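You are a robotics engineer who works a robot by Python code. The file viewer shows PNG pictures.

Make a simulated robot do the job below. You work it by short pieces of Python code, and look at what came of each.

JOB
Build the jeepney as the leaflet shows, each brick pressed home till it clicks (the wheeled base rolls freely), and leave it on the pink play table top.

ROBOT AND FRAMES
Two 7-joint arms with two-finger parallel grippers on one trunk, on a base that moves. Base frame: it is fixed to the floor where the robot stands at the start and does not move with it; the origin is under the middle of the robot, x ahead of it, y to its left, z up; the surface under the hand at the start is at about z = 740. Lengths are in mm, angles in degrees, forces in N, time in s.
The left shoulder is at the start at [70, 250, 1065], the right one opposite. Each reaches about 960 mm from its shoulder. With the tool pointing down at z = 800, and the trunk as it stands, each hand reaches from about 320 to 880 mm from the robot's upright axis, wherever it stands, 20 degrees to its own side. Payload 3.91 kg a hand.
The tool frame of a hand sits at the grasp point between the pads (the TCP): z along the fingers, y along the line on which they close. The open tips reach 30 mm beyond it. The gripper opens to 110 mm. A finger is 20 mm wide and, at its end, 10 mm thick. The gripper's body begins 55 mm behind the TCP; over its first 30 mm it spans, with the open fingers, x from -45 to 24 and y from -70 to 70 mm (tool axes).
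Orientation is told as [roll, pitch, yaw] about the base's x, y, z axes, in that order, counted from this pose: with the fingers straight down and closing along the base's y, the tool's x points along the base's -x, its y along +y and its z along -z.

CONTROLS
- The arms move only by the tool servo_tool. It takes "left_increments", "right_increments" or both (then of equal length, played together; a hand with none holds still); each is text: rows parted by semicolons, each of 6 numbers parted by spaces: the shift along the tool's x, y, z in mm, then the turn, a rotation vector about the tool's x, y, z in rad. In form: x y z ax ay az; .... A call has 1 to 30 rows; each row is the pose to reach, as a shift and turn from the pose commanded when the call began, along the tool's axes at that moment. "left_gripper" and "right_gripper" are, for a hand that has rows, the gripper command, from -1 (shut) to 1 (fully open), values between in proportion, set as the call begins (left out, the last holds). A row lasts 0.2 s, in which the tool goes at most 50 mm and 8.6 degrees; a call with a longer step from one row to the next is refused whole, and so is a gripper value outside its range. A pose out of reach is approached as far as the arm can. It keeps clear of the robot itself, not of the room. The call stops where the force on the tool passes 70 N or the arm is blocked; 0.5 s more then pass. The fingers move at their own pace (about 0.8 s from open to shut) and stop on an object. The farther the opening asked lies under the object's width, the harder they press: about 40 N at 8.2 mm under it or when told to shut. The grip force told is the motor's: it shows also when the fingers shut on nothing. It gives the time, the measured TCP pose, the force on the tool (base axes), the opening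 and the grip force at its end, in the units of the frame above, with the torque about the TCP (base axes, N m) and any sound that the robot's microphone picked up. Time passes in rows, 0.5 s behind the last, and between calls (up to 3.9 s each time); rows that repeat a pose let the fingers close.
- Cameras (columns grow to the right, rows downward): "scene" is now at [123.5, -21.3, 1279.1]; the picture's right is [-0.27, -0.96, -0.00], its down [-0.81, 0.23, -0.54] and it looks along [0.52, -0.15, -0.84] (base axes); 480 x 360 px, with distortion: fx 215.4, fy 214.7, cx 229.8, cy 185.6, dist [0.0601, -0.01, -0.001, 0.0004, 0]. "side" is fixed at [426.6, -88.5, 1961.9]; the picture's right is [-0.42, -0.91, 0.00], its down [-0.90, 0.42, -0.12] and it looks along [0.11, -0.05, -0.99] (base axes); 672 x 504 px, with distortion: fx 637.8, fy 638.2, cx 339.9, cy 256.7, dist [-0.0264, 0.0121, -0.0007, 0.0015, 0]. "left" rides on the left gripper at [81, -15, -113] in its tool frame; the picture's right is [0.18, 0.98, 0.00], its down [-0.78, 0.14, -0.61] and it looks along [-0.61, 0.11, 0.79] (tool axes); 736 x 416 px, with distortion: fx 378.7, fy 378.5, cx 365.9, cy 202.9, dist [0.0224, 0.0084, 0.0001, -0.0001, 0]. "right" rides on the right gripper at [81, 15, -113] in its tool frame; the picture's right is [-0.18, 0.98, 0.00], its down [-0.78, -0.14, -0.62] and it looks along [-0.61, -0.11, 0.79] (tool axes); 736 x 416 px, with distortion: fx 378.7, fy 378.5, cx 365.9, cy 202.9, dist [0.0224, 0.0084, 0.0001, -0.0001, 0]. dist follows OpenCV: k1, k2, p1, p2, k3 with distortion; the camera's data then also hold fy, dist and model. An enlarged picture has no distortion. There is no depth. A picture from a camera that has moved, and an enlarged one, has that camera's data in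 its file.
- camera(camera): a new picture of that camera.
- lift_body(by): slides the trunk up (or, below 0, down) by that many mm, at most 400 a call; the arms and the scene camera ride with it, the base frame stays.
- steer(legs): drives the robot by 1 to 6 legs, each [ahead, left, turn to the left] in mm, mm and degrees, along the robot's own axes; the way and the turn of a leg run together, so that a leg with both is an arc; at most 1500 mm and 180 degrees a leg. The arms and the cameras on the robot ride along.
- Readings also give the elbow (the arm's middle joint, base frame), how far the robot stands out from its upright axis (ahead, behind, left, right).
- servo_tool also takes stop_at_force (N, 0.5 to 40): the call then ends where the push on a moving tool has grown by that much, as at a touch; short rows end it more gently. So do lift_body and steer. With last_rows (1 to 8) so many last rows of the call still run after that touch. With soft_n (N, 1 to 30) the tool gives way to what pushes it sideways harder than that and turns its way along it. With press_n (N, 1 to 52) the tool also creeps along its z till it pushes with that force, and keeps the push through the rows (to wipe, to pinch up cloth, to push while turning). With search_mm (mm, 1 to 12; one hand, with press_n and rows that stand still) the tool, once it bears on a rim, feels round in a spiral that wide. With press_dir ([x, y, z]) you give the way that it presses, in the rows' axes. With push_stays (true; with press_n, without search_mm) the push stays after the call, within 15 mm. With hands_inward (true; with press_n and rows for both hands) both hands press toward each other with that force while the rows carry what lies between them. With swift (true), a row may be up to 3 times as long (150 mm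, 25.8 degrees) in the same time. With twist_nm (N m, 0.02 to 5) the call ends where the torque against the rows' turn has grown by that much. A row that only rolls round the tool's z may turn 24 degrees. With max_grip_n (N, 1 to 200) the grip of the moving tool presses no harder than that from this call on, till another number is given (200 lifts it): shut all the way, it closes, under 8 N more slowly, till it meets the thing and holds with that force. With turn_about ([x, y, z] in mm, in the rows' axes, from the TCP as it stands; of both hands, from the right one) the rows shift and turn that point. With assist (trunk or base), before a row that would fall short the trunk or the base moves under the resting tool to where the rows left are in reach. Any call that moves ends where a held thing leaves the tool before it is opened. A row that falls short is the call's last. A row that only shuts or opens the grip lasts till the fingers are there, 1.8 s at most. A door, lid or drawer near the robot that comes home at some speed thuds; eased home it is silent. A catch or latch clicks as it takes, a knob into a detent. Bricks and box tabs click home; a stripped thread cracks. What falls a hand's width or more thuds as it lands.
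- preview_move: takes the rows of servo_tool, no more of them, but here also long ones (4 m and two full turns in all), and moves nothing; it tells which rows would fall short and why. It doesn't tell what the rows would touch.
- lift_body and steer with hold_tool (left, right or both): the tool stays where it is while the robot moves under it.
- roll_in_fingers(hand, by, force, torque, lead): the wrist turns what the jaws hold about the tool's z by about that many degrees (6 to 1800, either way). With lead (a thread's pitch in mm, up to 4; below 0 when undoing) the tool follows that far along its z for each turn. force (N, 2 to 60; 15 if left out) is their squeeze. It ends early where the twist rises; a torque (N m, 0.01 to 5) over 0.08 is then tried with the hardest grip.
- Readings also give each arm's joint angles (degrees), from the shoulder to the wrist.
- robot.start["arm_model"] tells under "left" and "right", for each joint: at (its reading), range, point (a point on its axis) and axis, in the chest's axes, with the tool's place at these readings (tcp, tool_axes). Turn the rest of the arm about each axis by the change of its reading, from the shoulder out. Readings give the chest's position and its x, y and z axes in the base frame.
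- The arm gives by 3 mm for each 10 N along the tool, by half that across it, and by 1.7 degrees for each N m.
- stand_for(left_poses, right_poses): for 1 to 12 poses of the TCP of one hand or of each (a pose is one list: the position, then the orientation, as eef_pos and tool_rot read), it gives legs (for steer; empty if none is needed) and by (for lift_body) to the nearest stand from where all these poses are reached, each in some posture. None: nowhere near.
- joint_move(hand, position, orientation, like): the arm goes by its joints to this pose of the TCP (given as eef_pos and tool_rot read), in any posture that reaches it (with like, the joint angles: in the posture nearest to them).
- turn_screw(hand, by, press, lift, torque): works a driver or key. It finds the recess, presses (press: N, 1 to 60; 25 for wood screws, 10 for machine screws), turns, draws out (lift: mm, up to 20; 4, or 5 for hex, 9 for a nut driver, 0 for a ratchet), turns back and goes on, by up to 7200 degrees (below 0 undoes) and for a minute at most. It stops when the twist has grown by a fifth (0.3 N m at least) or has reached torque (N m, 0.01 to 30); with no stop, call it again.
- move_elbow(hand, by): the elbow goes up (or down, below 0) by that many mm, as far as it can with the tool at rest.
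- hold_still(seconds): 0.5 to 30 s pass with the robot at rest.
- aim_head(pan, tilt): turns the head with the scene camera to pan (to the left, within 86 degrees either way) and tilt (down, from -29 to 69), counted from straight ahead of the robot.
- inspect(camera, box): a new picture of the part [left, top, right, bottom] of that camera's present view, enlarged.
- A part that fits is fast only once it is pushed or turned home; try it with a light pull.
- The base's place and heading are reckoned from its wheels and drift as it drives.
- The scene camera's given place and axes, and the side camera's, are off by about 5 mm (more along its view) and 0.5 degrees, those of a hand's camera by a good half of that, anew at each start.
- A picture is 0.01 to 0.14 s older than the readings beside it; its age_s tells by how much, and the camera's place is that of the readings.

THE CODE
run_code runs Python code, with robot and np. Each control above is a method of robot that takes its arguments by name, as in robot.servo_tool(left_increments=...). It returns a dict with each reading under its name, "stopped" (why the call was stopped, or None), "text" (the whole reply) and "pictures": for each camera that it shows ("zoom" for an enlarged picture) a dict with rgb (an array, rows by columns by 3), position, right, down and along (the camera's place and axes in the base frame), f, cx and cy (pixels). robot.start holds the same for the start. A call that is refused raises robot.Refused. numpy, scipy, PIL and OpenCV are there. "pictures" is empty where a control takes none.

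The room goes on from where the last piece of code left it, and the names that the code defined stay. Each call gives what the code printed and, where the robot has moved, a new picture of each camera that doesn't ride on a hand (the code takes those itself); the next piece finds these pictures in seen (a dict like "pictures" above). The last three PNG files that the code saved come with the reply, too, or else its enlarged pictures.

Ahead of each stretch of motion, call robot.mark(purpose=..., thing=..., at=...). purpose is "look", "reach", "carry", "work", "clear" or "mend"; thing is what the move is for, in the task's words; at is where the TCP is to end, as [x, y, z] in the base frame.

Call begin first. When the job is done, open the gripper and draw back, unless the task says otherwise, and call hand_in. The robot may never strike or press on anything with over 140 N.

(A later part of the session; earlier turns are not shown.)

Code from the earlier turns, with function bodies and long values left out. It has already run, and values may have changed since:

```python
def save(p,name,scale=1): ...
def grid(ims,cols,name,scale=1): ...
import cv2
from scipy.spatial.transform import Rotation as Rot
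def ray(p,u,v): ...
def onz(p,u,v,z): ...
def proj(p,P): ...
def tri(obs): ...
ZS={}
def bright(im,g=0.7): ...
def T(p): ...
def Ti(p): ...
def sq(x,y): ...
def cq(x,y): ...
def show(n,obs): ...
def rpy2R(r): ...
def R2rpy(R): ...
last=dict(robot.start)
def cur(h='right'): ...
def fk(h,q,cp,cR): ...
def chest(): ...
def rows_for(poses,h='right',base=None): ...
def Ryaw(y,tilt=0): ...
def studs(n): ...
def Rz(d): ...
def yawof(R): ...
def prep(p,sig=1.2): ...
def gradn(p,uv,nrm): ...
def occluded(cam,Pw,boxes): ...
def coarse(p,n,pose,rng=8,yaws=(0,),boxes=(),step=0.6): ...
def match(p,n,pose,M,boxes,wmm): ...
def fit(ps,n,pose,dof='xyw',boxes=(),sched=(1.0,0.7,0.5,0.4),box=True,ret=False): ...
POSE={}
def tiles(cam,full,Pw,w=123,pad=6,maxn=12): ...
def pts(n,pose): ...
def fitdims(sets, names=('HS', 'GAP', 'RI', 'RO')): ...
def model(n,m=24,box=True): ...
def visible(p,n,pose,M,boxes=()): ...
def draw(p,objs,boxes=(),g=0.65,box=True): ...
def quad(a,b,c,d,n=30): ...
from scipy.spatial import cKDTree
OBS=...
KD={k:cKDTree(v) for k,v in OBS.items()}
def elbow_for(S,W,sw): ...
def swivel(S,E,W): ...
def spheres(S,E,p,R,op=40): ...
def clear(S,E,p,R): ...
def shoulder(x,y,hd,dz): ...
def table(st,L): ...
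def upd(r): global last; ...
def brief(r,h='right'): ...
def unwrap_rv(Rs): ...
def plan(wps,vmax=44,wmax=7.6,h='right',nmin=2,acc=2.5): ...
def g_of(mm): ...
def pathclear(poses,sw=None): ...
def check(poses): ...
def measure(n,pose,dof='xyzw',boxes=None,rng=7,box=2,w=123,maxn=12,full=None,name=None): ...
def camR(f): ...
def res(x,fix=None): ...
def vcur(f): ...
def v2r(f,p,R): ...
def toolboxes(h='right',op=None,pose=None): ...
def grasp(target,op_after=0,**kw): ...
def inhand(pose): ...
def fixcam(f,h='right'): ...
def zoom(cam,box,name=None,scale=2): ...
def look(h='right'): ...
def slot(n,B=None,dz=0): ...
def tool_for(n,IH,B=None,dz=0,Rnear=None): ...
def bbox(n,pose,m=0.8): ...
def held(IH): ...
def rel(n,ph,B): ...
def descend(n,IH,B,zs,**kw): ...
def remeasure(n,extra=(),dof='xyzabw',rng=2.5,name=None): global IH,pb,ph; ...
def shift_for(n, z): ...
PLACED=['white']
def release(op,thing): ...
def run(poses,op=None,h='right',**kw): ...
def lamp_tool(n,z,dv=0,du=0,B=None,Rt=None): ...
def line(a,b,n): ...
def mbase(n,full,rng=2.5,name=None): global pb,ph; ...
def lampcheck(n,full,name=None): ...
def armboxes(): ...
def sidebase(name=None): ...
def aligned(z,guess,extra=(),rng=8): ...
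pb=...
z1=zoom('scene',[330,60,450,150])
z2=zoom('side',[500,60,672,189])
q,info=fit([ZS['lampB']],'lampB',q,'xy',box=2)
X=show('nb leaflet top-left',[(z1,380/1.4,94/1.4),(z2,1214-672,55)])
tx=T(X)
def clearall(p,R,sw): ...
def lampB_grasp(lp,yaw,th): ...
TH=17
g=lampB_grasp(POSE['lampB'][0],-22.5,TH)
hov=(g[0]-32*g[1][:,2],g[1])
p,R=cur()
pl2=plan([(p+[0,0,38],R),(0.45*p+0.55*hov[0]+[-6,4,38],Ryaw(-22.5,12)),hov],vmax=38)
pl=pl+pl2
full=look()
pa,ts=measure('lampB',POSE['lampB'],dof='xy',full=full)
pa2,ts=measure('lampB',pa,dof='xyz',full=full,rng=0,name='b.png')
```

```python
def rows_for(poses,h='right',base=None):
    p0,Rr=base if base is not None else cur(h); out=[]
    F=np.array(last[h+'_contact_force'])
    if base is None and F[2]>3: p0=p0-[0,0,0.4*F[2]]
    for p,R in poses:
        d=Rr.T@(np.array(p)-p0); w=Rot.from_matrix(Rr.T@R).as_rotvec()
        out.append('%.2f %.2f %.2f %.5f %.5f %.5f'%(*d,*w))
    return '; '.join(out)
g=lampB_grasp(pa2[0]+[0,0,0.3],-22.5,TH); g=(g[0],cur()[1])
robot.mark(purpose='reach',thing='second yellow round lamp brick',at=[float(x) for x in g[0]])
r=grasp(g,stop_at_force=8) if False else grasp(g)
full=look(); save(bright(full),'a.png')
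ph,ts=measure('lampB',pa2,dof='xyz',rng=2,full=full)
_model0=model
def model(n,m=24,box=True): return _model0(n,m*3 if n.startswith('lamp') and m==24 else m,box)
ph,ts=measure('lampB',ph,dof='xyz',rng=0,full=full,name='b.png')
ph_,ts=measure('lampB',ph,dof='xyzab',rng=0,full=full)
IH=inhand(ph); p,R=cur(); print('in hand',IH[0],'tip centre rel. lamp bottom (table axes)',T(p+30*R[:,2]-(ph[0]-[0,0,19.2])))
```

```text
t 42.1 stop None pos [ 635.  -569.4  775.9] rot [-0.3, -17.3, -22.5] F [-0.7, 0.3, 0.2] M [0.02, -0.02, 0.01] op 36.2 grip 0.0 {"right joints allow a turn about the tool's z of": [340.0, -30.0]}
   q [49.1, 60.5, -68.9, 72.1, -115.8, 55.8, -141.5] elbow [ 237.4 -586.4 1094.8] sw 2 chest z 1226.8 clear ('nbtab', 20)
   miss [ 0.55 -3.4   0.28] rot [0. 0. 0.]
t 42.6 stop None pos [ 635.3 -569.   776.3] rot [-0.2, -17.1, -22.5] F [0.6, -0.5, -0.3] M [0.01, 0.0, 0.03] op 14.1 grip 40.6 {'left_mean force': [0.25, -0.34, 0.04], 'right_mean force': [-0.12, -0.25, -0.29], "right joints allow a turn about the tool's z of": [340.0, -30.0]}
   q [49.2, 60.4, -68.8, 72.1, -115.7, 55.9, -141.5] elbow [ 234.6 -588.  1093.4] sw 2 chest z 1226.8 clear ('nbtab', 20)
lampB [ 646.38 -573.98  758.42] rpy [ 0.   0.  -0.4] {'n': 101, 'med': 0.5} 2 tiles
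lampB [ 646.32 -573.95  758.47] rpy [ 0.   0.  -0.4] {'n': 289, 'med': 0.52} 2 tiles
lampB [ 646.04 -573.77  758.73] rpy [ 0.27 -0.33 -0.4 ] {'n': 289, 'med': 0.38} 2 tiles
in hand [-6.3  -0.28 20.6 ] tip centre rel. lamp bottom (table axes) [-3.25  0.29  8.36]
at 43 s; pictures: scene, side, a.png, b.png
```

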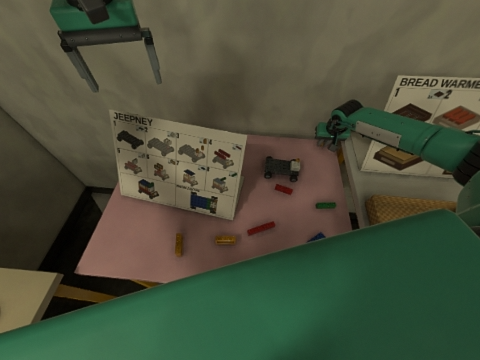

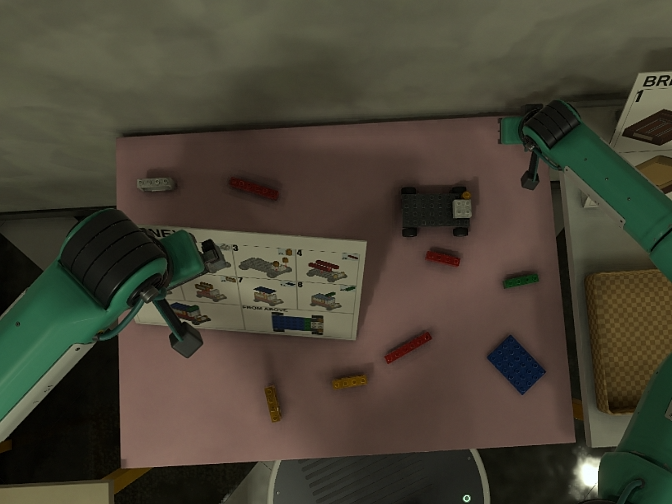

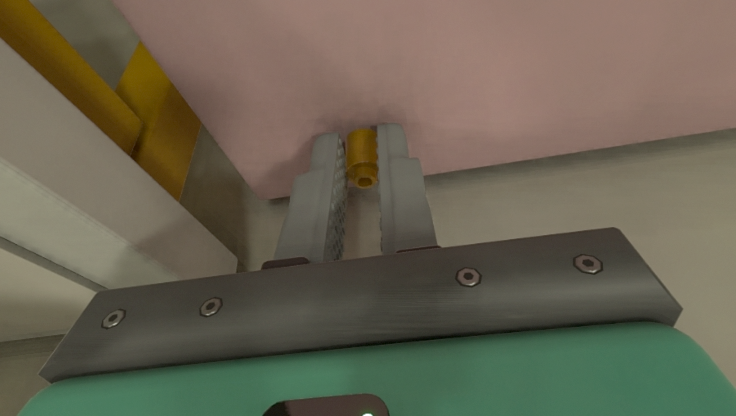

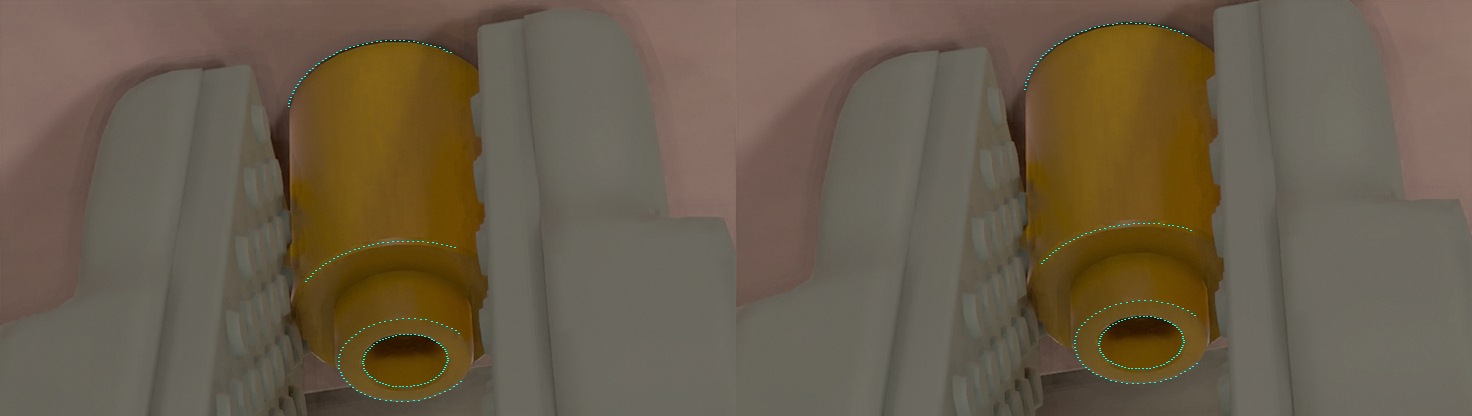

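```python
IH=inhand(ph_); B=POSE['base']; yb=yawof(B[1]); p,R=cur()
Rt=Rz(yb+90-R2rpy(R)[2])@R
h1=lamp_tool('lampB',34,-3.0,Rt=Rt); h2=lamp_tool('lampB',9,-2.2,Rt=Rt)
pl=plan([(p-35*R[:,2],R),(Ti([715,-240,850]),Rt),h1],vmax=38)+line(h1,h2,4); print(len(pl),pathclear(pl)); print(np.array([T(x[0]+x[1]@IH[0])-[0,0,19.2] for x in pl]))
robot.mark(purpose='carry',thing='second yellow round lamp brick',at=[float(x) for x in h2[0]])
r=run(pl)
full=look(); save(bright(full),'a.png')
mbase('lampB',full,rng=4,name='b.png'); q=lampcheck('lampB',full)
```

```text
13 ('wall', 30)
[[ 810.7  -293.25  750.39]
 [ 801.65 -292.41  774.47]
 [ 776.72 -277.88  796.75]
 [ 749.14 -257.06  809.45]
 [ 719.26 -235.9   813.23]
 [ 688.32 -215.64  812.85]
 [ 657.21 -195.72  811.07]
 [ 635.42 -181.99  808.5 ]
 [ 626.09 -176.17  806.99]
 [ 626.2  -176.16  803.32]
 [ 626.47 -176.14  794.48]
 [ 626.74 -176.11  785.65]
 [ 626.85 -176.1   781.98]]
t 45.5 stop None pos [ 505.7 -390.2  819.3] rot [0.2, -17.4, -24.6] F [-0.3, -0.3, -1.3] M [-0.02, 0.01, -0.03] op 14.1 grip 40.2 {"right joints allow a turn about the tool's z of": [320.0, -70.0]}
   q [43.6, 67.4, -70.9, 113.6, -133.4, 69.8, -103.3] elbow [ 192.5 -615.4 1106. ] sw 1 chest z 1226.8 clear ('nbtab', 138)
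   miss [-0.36  0.95  0.55] rot [ 0.22 -0.43  0.06]
base [ 563.96 -354.5   772.43] rpy [  -0.04    0.2  -114.53] {'n': 1497, 'med': 0.14} 4 tiles
lampB bottom rel. to its place (u,v,z) [ 0.54 -2.18 10.35] lean(u,v) deg [ 0.55 -0.54] yaw 22.15
lampB [ 516.55 -395.29  801.79] rpy [ 0.51 -0.75 -2.38] {'n': 268, 'med': 0.98} 2 tiles
lamp in hand moved by [-0.14  0.04  0.04]
at 46 s; pictures: scene, side, a.png, b.png
```

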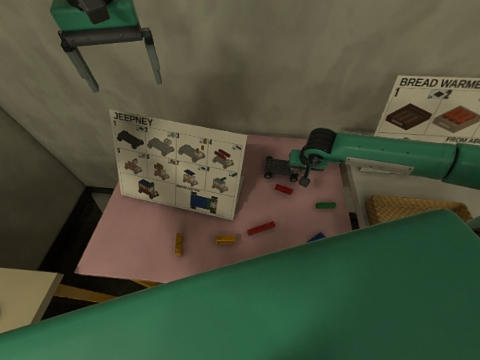

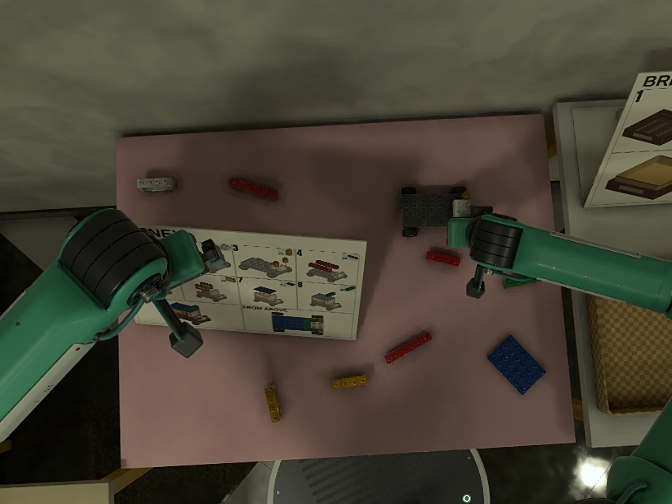

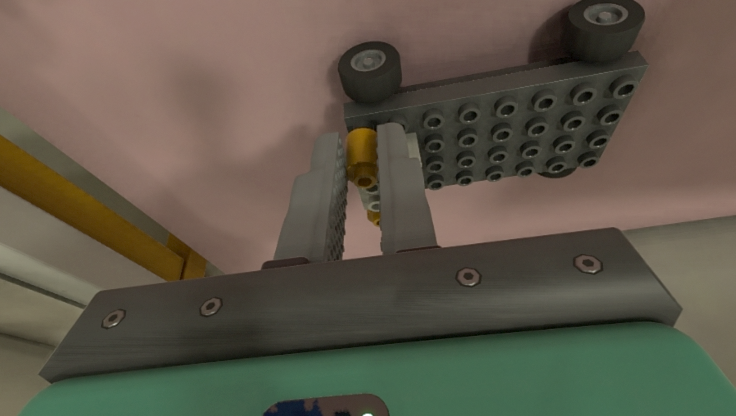

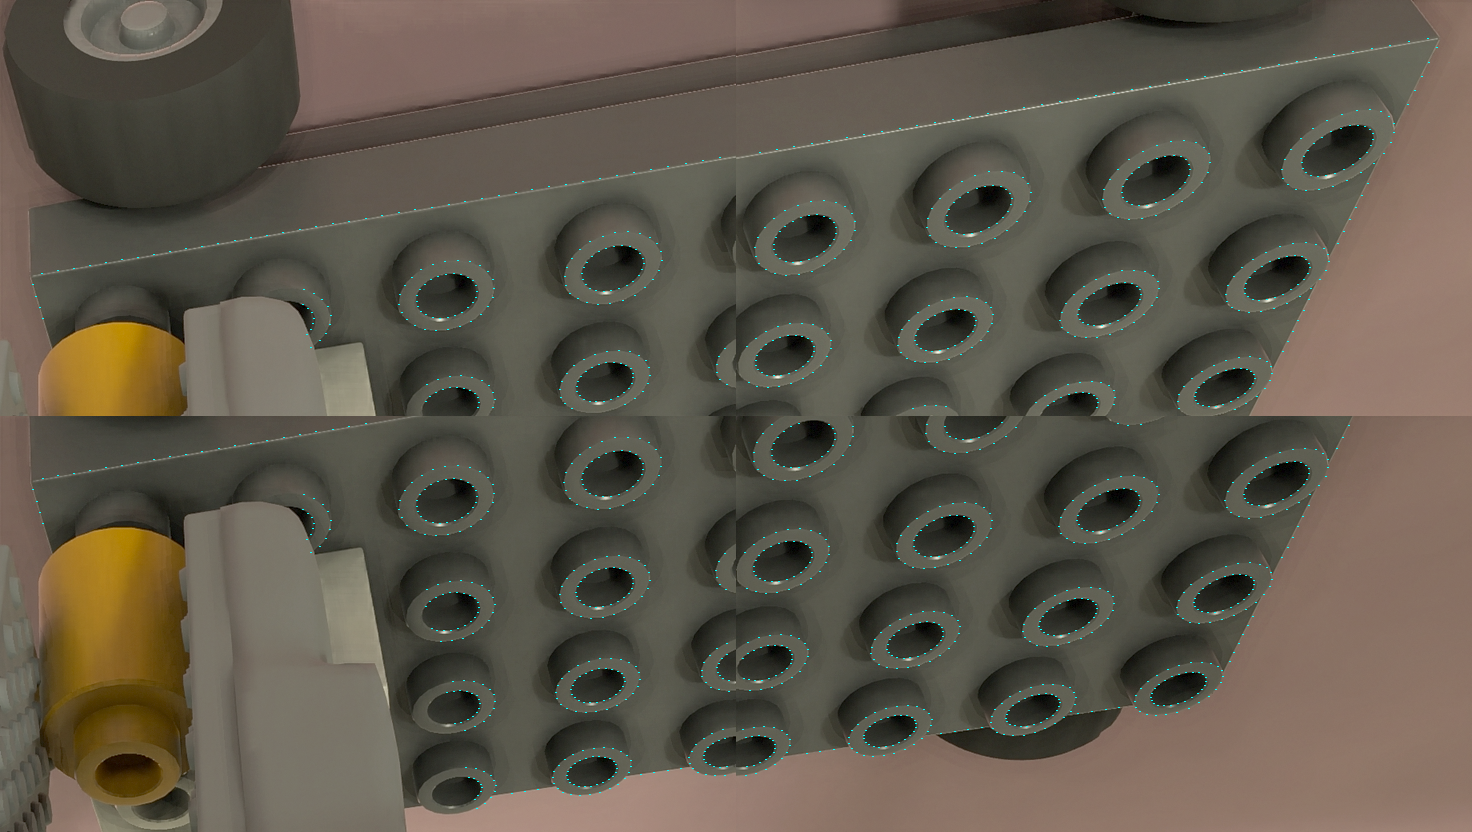

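```python
q,ts=measure('lampB',held(IH),dof='xyzab',rng=0,full=full,name='b.png'); print(inhand(q)[0]-IH[0]); rel('lampB',q,pb)
IH2=inhand(q); IH=((IH[0]+IH2[0])/2,Rot.from_matrix([IH[1],IH2[1]]).mean().as_matrix()); ph=held(IH); rel('lampB',ph,pb)
tg=shift_for('lampB',5.2); tg=(tg[0]-0.6*pb[1][:,1],tg[1])
r=run(line(cur(),tg,3))
full=look(); save(bright(full),'a.png'); mbase('lampB',full);
```

```text
lampB [ 516.62 -395.37  801.61] rpy [ 0.36 -1.16 -2.38] {'n': 317, 'med': 0.29} 2 tiles
[-0.18 -0.    0.24]
lampB bottom rel. to its place (u,v,z) [ 0.54 -1.79 10.17] lean(u,v) deg [ 0.57 -0.98] yaw 22.16
lampB bottom rel. to its place (u,v,z) [ 0.54 -1.99 10.26] lean(u,v) deg [ 0.56 -0.76] yaw 22.15
t 46.5 stop None pos [ 506.9 -392.2  813.4] rot [0.2, -17.4, -24.6] F [-0.3, 0.5, -0.3] M [0.07, 0.04, 0.01] op 14.1 grip 40.0 {"right joints allow a turn about the tool's z of": [320.0, -70.0]}
   q [43.4, 67.1, -71.1, 112.9, -133.6, 69.3, -103.4] elbow [ 194.3 -610.5 1107.3] sw 2 chest z 1226.8 clear ('nbtab', 134)
   miss [-0.29 -1.94 -0.84] rot [0. 0. 0.]
base [ 563.5  -355.59  771.17] rpy [  -0.04    0.21 -114.52] {'n': 2453, 'med': 0.14} 6 tiles
lampB bottom rel. to its place (u,v,z) [ 0.7  -0.1   5.62] lean(u,v) deg [ 0.55 -0.76] yaw 22.15
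at 47 s; pictures: scene, side, b.png, a.png
```

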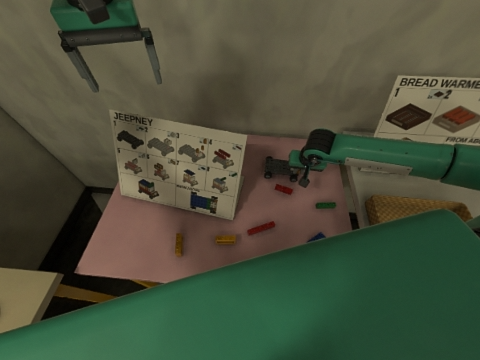

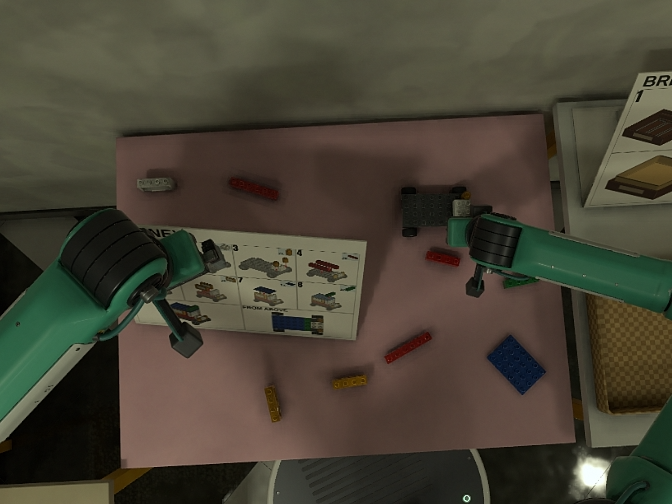

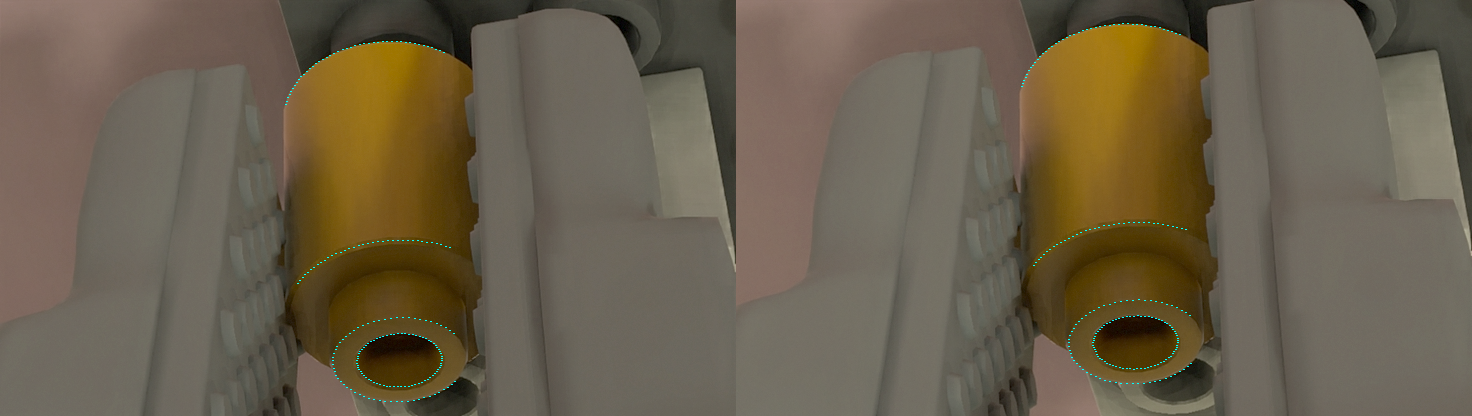

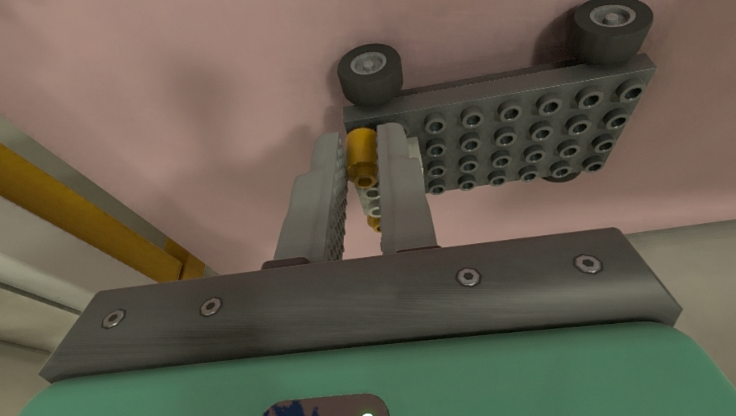

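```python
robot.mark(purpose='work',thing='second yellow round lamp brick',at=[float(x) for x in shift_for('lampB',0)[0]])
pl=[shift_for('lampB',z) for z in (5.4,4.6,3.4,2.2,1.8)]
r=run(pl)
full=look(); save(bright(full),'a.png'); mbase('lampB',full); q=lampcheck('lampB',full)
```

```text
t 47.8 stop None pos [ 507.3 -389.4  812.2] rot [0.2, -17.6, -24.5] F [-1.1, 0.7, 4.8] M [-0.02, -0.07, 0.0] op 14.1 grip 40.5 {"right joints allow a turn about the tool's z of": [320.0, -70.0]}
   q [43.2, 66.6, -71.2, 112.5, -134.1, 69.2, -103.2] elbow [ 195.5 -608.8 1103.9] sw 1 chest z 1226.8 clear ('nbtab', 136)
   miss [0.02 2.19 2.62] rot [-0.08 -0.18  0.1 ]
base [ 563.34 -354.36  774.09] rpy [   0.01    2.04 -114.41] {'n': 2420, 'med': 0.17} 6 tiles
lampB bottom rel. to its place (u,v,z) [-1.1  -0.22  3.31] lean(u,v) deg [-1.27 -0.91] yaw 22.15
lampB [ 518.22 -394.52  794.64] rpy [ 0.36 -1.14 -2.28] {'n': 309, 'med': 0.46} 2 tiles
lamp in hand moved by [-0.03  0.02  0.01]
at 48 s; pictures: scene, side, a.png
```

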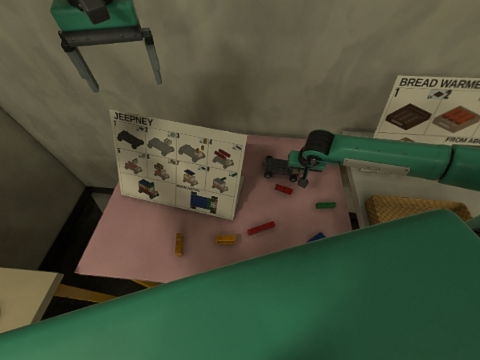

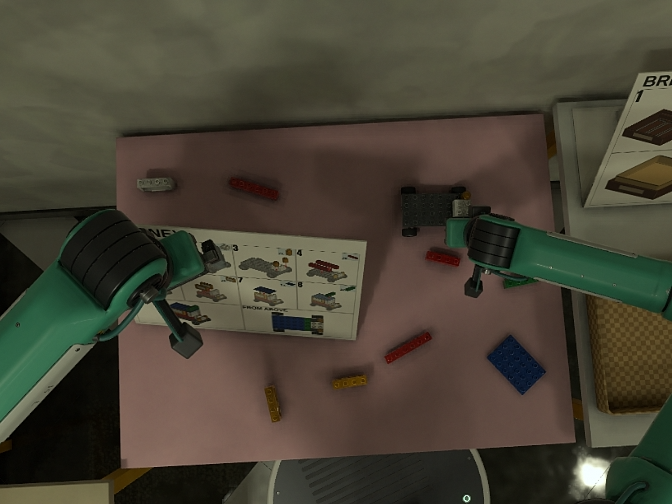

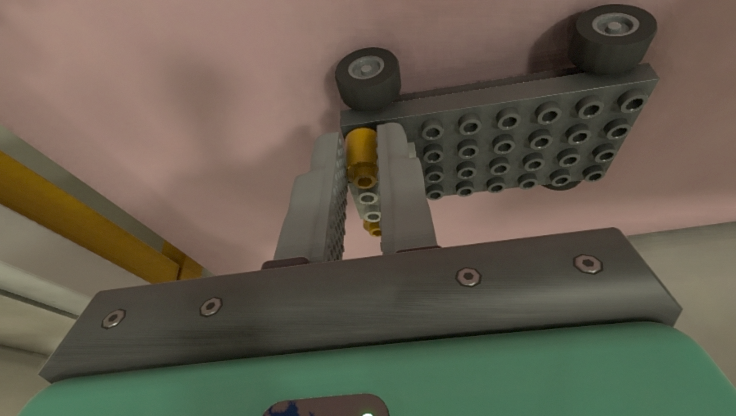

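```python
def wiggle(seq,press=3,**kw):
    p,R=cur(); B=pb[1]; U=Rz(yawof(B))
    rows=rows_for([(p+U@np.array([u,v,0]),R) for u,v in seq],base=(p,R))
    r=upd(robot.servo_tool(right_increments=rows,press_n=press,press_dir=[float(x) for x in R.T@[0,0,-1]],**kw)); brief(r); return r
r=wiggle([(0.3,-0.3),(0.7,-1.2),(1.0,-1.2),(1.1,0),(1.1,0.7),(1.1,0.3),(1.1,0.2)],3,push_stays=True)
full=look(); save(bright(full),'a.png'); mbase('lampB',full); q=lampcheck('lampB',full)
```

```text
t 49.4 stop None pos [ 506.9 -390.6  812.5] rot [0.1, -17.6, -24.7] F [-0.2, 0.6, 3.8] M [-0.01, 0.0, -0.01] op 14.1 grip 39.7 {'right_still pressing with': 3, "right joints allow a turn about the tool's z of": [320.0, -70.0]}
   q [43.3, 66.8, -71.1, 112.5, -133.9, 69.2, -103.4] elbow [ 196.1 -610.5 1103.7] sw 1 chest z 1226.7 clear ('nbtab', 135)
base [ 562.88 -355.8   773.13] rpy [   0.15    0.75 -114.62] {'n': 2411, 'med': 0.13} 6 tiles
lampB bottom rel. to its place (u,v,z) [-1.09 -0.06  3.4 ] lean(u,v) deg [-0.08 -0.77] yaw 22.12
lampB [ 517.78 -395.8   794.94] rpy [ 0.27 -1.1  -2.51] {'n': 312, 'med': 0.46} 2 tiles
lamp in hand moved by [-0.03  0.02  0.01]
at 49 s; pictures: scene, side, a.png
```

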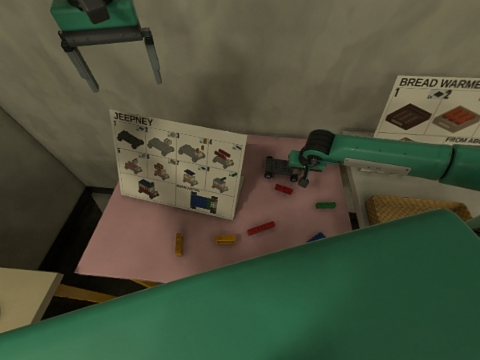

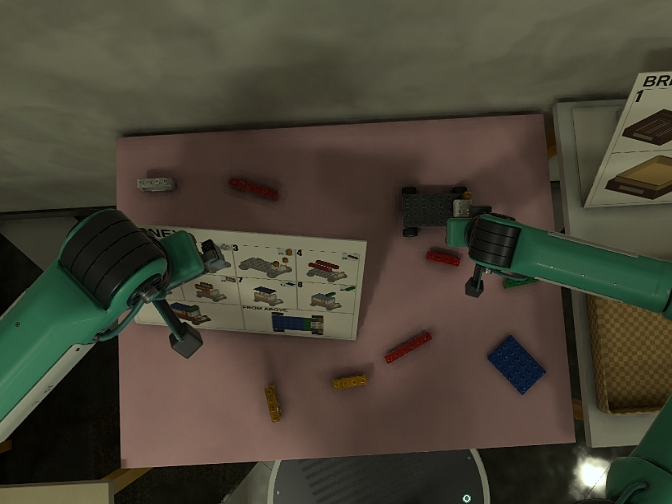

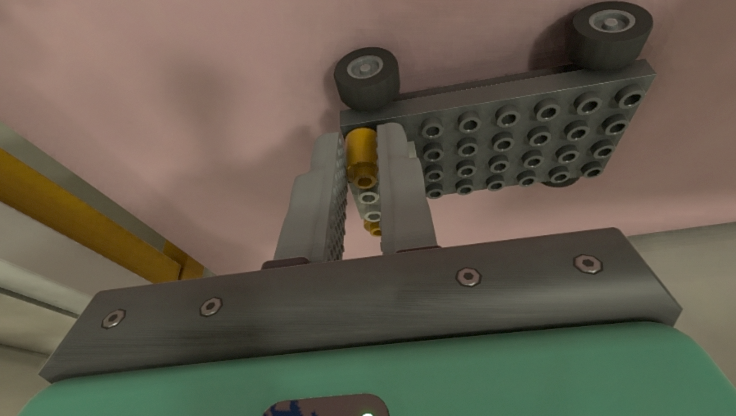

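```python
def raw(seq,**kw):
    # rows given as shifts in the base's (u,v,z) axes from the commanded pose
    p,R=cur(); U=Rz(yawof(pb[1]))
    r=upd(robot.servo_tool(right_increments=rows_for([(p+U@np.array(s,float),R) for s in seq],base=(p,R)),**kw)); brief(r); return r
robot.mark(purpose='mend',thing='second yellow round lamp brick',at=[float(x) for x in cur()[0]+[0,0,1.5]])
r=raw([(0,0,2),(0,0,3.0),(0.8,-0.1,3.0),(0.8,-0.1,2.4)])
full=look(); save(bright(full),'a.png'); mbase('lampB',full); print(last['chest position'],last['robot x, y, heading'])
```

```text
t 50.3 stop None pos [ 507.3 -391.6  814.3] rot [0.2, -17.6, -24.7] F [-0.2, 0.1, 0.7] M [-0.03, 0.01, -0.01] op 14.1 grip 40.2 {"right joints allow a turn about the tool's z of": [320.0, -70.0]}
   q [43.4, 67.0, -71.0, 112.9, -133.6, 69.4, -103.5] elbow [ 192.6 -612.1 1106.5] sw 1 chest z 1226.7 clear ('nbtab', 135)
base [ 563.07 -356.78  771.56] rpy [   0.15    0.21 -114.6 ] {'n': 2458, 'med': 0.14} 6 tiles
lampB bottom rel. to its place (u,v,z) [-1.23  0.13  6.25] lean(u,v) deg [ 0.55 -0.77] yaw 22.12
[4.9, -1.8, 1226.7] [-2.2, 1.2, -0.1]
at 50 s; pictures: scene, side, a.png
```

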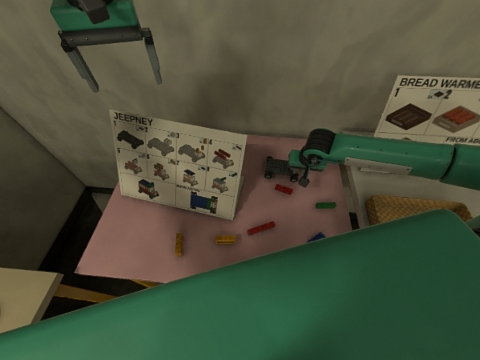

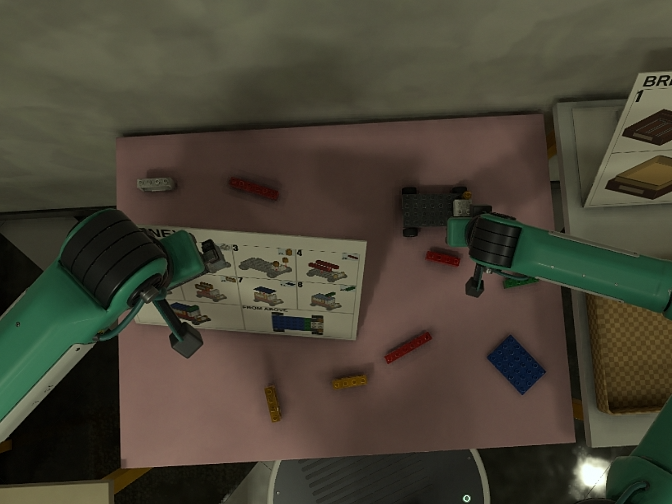

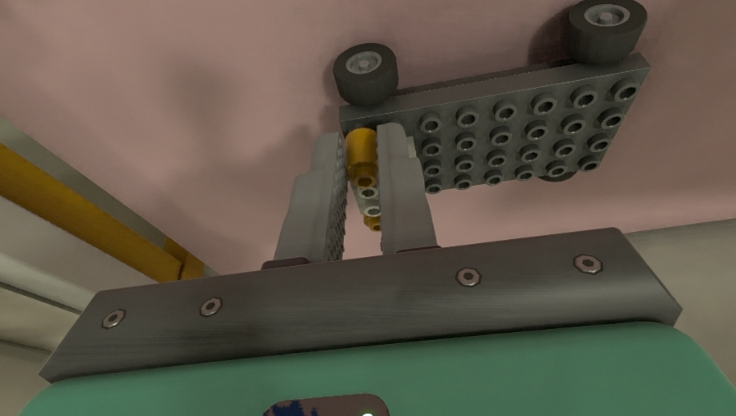

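```python
z=sidebase()
r=raw([(0.7,-0.1,-0.3),(1.2,-0.2,-0.9),(1.2,-0.2,-1.4)])
full=look(); save(bright(full),'a.png'); mbase('lampB',full); z=sidebase()
```

```text
side: base moved (u,v) [-1.21  0.1 ] yaw -0.23 total [1.74 2.86] -2.27 {'n': 806, 'med': 0.18}
t 51.0 stop None pos [ 505.2 -393.3  812.4] rot [0.2, -17.6, -24.7] F [1.1, -0.3, 0.1] M [-0.02, 0.04, 0.01] op 14.1 grip 40.5 {"right joints allow a turn about the tool's z of": [320.0, -70.0]}
   q [43.2, 67.2, -71.1, 112.8, -133.8, 69.1, -103.5] elbow [ 191.6 -608.1 1105.1] sw 1 chest z 1226.7 clear ('nbtab', 132)
base [ 562.43 -356.66  771.64] rpy [   0.18    0.2  -114.6 ] {'n': 2462, 'med': 0.14} 6 tiles
lampB bottom rel. to its place (u,v,z) [ 1.04 -0.44  4.29] lean(u,v) deg [ 0.56 -0.74] yaw 22.12
side: base moved (u,v) [-0.01 -0.02] yaw 0.00 total [1.73 2.88] -2.27 {'n': 844, 'med': 0.19}
at 51 s; pictures: scene, side, a.png
```

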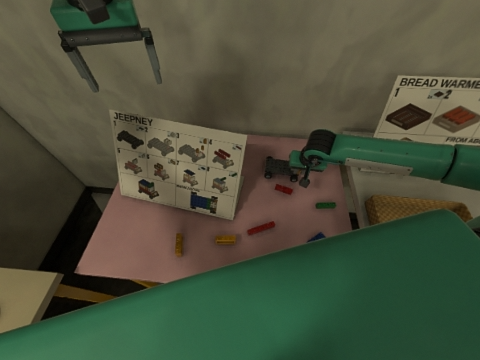

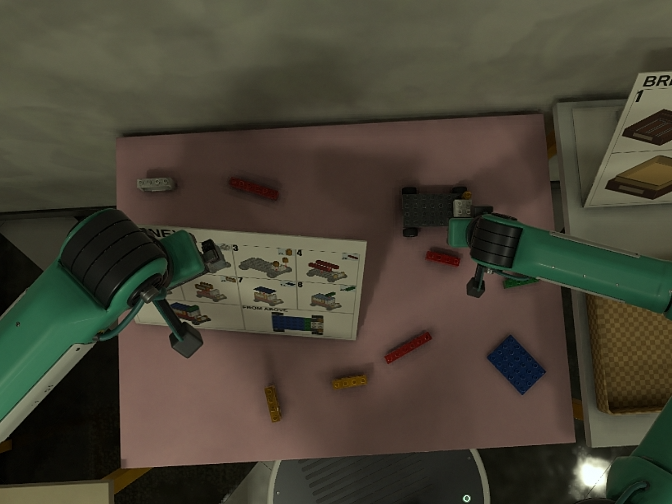

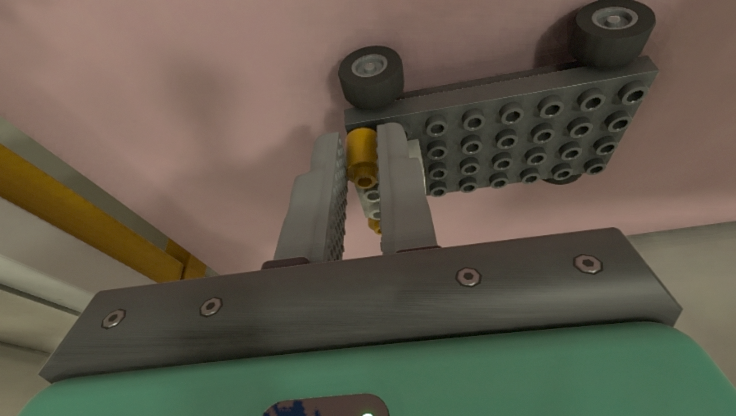

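```python
r=raw([(-0.6,0.1,-0.1),(-0.6,0.1,-0.1)])
full=look(); save(bright(full),'a.png'); mbase('lampB',full); z=sidebase()
```

```text
t 51.7 stop None pos [ 506.3 -392.8  812.2] rot [0.2, -17.6, -24.7] F [0.2, 0.5, -0.2] M [0.0, 0.01, -0.01] op 14.1 grip 39.8 {"right joints allow a turn about the tool's z of": [320.0, -70.0]}
   q [43.2, 67.1, -71.1, 112.8, -133.8, 69.1, -103.4] elbow [ 189.6 -611.6 1104.6] sw 1 chest z 1226.7 clear ('nbtab', 133)
base [ 563.22 -357.08  771.96] rpy [   0.17    0.21 -114.6 ] {'n': 2429, 'med': 0.14} 6 tiles
lampB bottom rel. to its place (u,v,z) [ 0.08 -0.54  3.76] lean(u,v) deg [ 0.56 -0.75] yaw 22.12
side: base moved (u,v) [0.   0.03] yaw -0.00 total [1.75 2.86] -2.27 {'n': 833, 'med': 0.18}
at 52 s; pictures: scene, side, a.png
```

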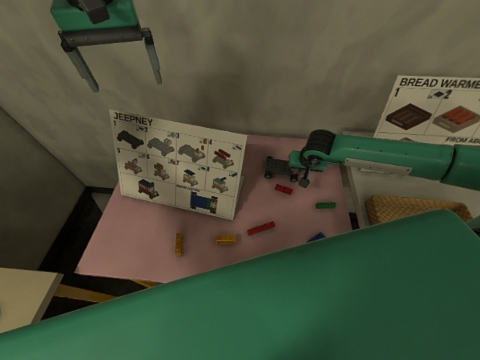

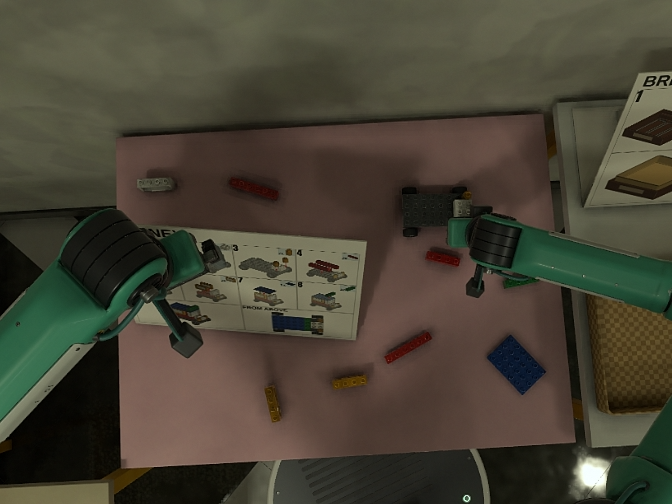

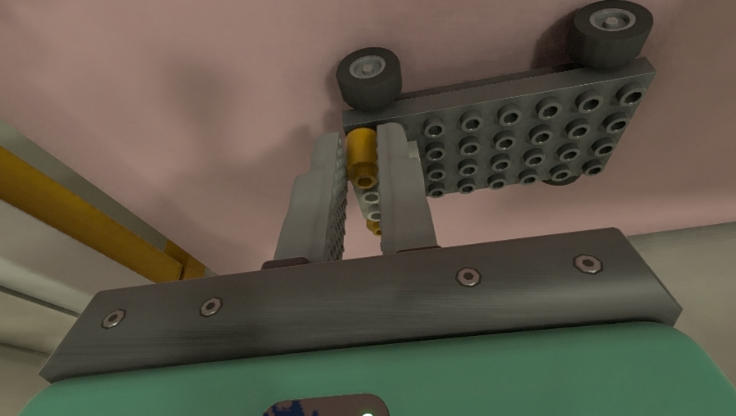

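```python
robot.mark(purpose='work',thing='second yellow round lamp brick',at=[float(x) for x in shift_for('lampB',0)[0]])
r=wiggle([(0,0.1),(0,0.6),(0,1.1),(0,1.6),(0,1.9),(0,1.7)],3,push_stays=True)
full=look(); save(bright(full),'a.png'); mbase('lampB',full); z=sidebase()
```

```text
t 53.2 stop None pos [ 507.6 -392.7  810.6] rot [0.2, -17.3, -24.6] F [-1.4, 1.1, 1.8] M [0.01, 0.04, -0.02] op 14.1 grip 40.2 {'right_still pressing with': 3, "right joints allow a turn about the tool's z of": [320.0, -70.0]}
   q [43.2, 66.8, -71.1, 112.2, -133.7, 68.9, -103.7] elbow [ 193.3 -608.9 1103.6] sw 1 chest z 1226.8 clear ('nbtab', 133)
base [ 562.62 -355.8   772.  ] rpy [  -0.06    0.22 -114.34] {'n': 2326, 'med': 0.14} 6 tiles
lampB bottom rel. to its place (u,v,z) [0.24 1.22 1.97] lean(u,v) deg [ 0.54 -0.69] yaw 21.96
side: base moved (u,v) [-0.31 -0.23] yaw 0.13 total [1.66 3.23] -2.14 {'n': 819, 'med': 0.19}
at 53 s; pictures: scene, side, a.png
```

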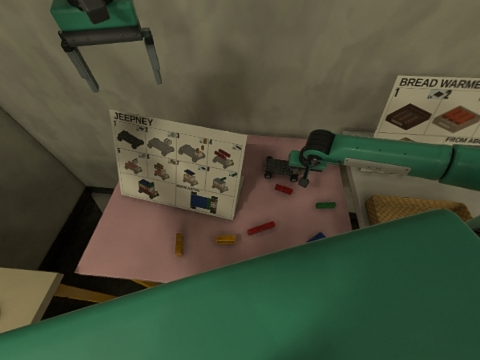

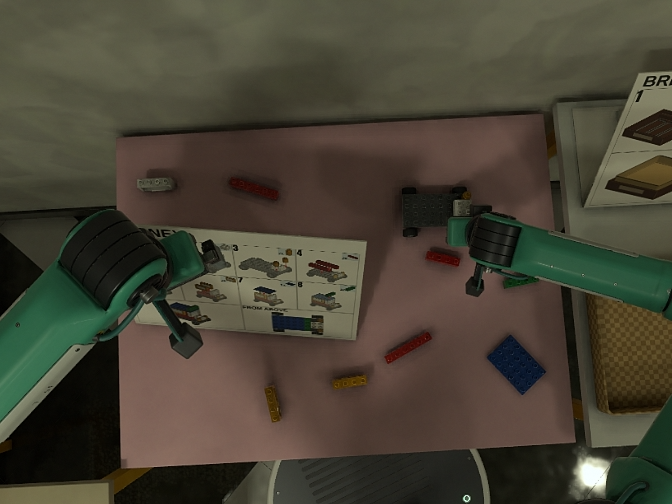

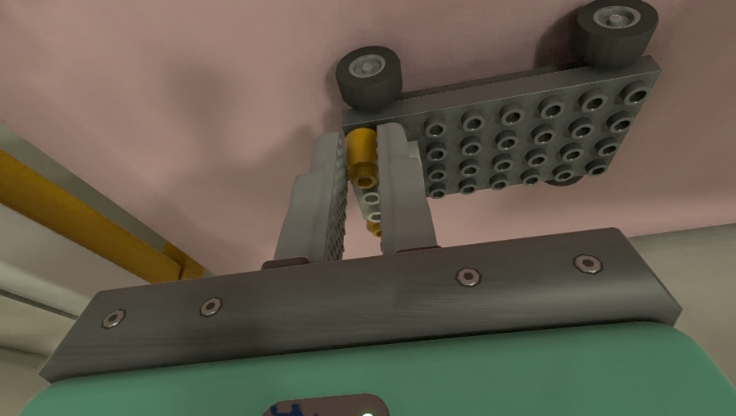

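```python
r=raw([(0,0,-1.5),(0,0,-3.2),(0,0,-5),(0,0,-6.5),(0,0,-7)])
full=look(); save(bright(full),'a.png'); mbase('lampB',full); q=lampcheck('lampB',full,'b.png')
```

```text
t 54.6 stop None pos [ 507.9 -391.7  807.5] rot [0.0, -17.3, -24.5] F [-2.1, 1.0, 12.9] M [0.02, -0.05, 0.02] op 14.1 grip 40.3 {"right joints allow a turn about the tool's z of": [320.0, -70.0], 'heard': 'click'}
   q [43.0, 66.5, -71.2, 111.7, -133.9, 68.8, -103.8] elbow [ 196.1 -610.7 1101.3] sw 1 chest z 1226.1 clear ('nbtab', 133)
base [ 562.3  -354.32  772.53] rpy [  -0.07    1.15 -113.54] {'n': 2218, 'med': 0.14} 6 tiles
lampB bottom rel. to its place (u,v,z) [ 0.26  1.19 -0.74] lean(u,v) deg [-0.59 -0.7 ] yaw 21.21
lampB [ 518.72 -396.86  789.88] rpy [ 0.3  -0.79 -2.34] {'n': 329, 'med': 0.51} 2 tiles
lamp in hand moved by [-0.05  0.02  0.02]
at 55 s; pictures: scene, side, a.png, b.png
```

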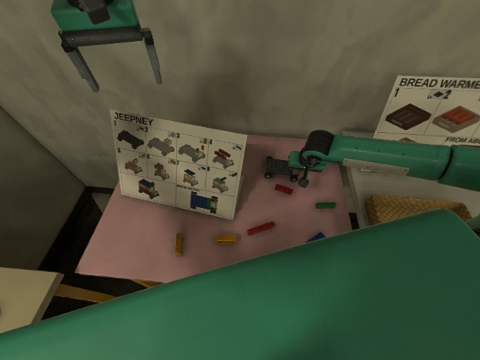

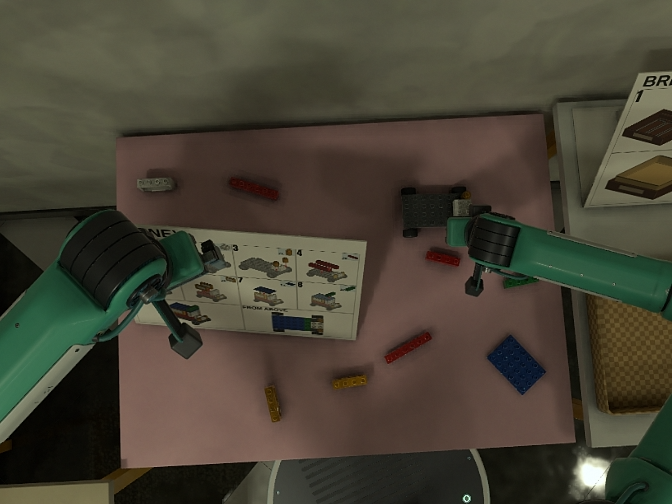

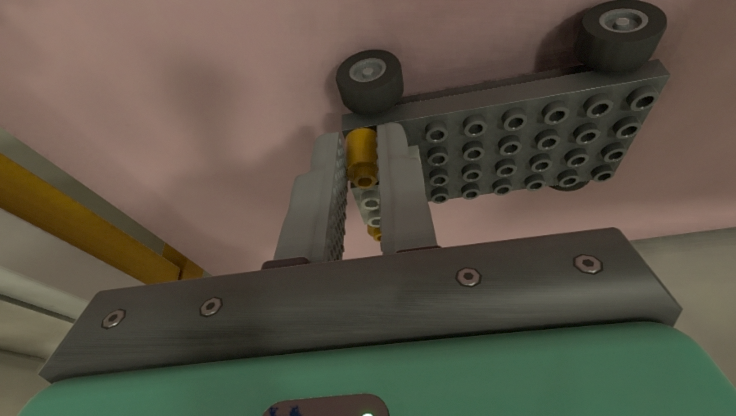

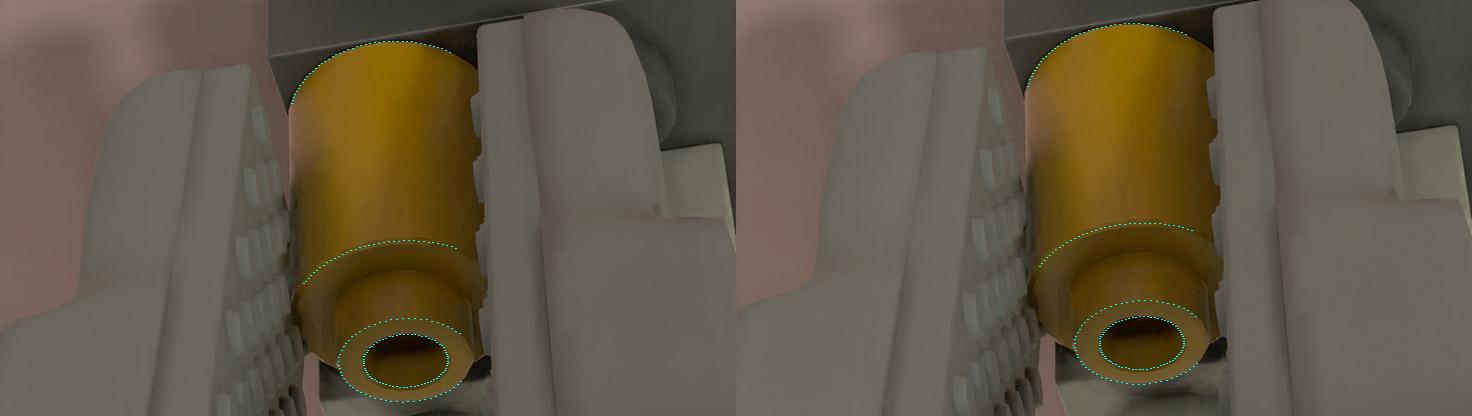

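```python
PLACED.append('lampB')
POSE['red6A']=(np.array([352.0,-196.6,758.2]),Rz(-85.6))
p,R=cur(); Rg=Ryaw(-85.6); hov=(POSE['red6A'][0]+[0,0,46],Rg)
pl=[(p+[0,0,-1],R),(p,R)]+plan([(p+[-7,3,36],R),(Ti([500,-125,862]),Ryaw(-55,7)),hov],vmax=38); check(pl)
robot.mark(purpose='reach',thing='red 1x6 brick',at=[float(x) for x in hov[0]])
r=run(pl,op=36)
full=look(); save(bright(full),'a.png')
pa,ts=measure('red6A',POSE['red6A'],dof='xyzw',full=full,w=160,name='b.png')
z=sidebase('c.png')
```

```text
14 rows; clear ('leaf', 53) every row is in reach
t 58.5 stop None pos [ 352.8 -197.7  805.8] rot [0.1, -0.4, -85.7] F [0.2, 0.3, 0.1] M [0.0, 0.04, 0.02] op 36.4 grip 0.1 {"right joints allow a turn about the tool's z of": [230.0, -160.0]}
   q [31.3, 49.5, -68.1, 129.4, -133.9, 92.2, -22.8] elbow [ 219.  -542.   998.3] sw -21 chest z 1226.7 clear ('leaf', 54)
   miss [ 0.8 -1.1  1.6] rot [-0.39 -0.13 -0.1 ]
red6A [ 351.41 -196.67  760.75] rpy [  0.     0.   -85.72] {'n': 371, 'med': 0.27} 3 tiles
side: base moved (u,v) [-0.61 -0.3 ] yaw 0.76 total [1.63 3.91] -1.37 {'n': 1155, 'med': 0.17}
at 59 s; pictures: scene, side, a.png, b.png, c.png
```

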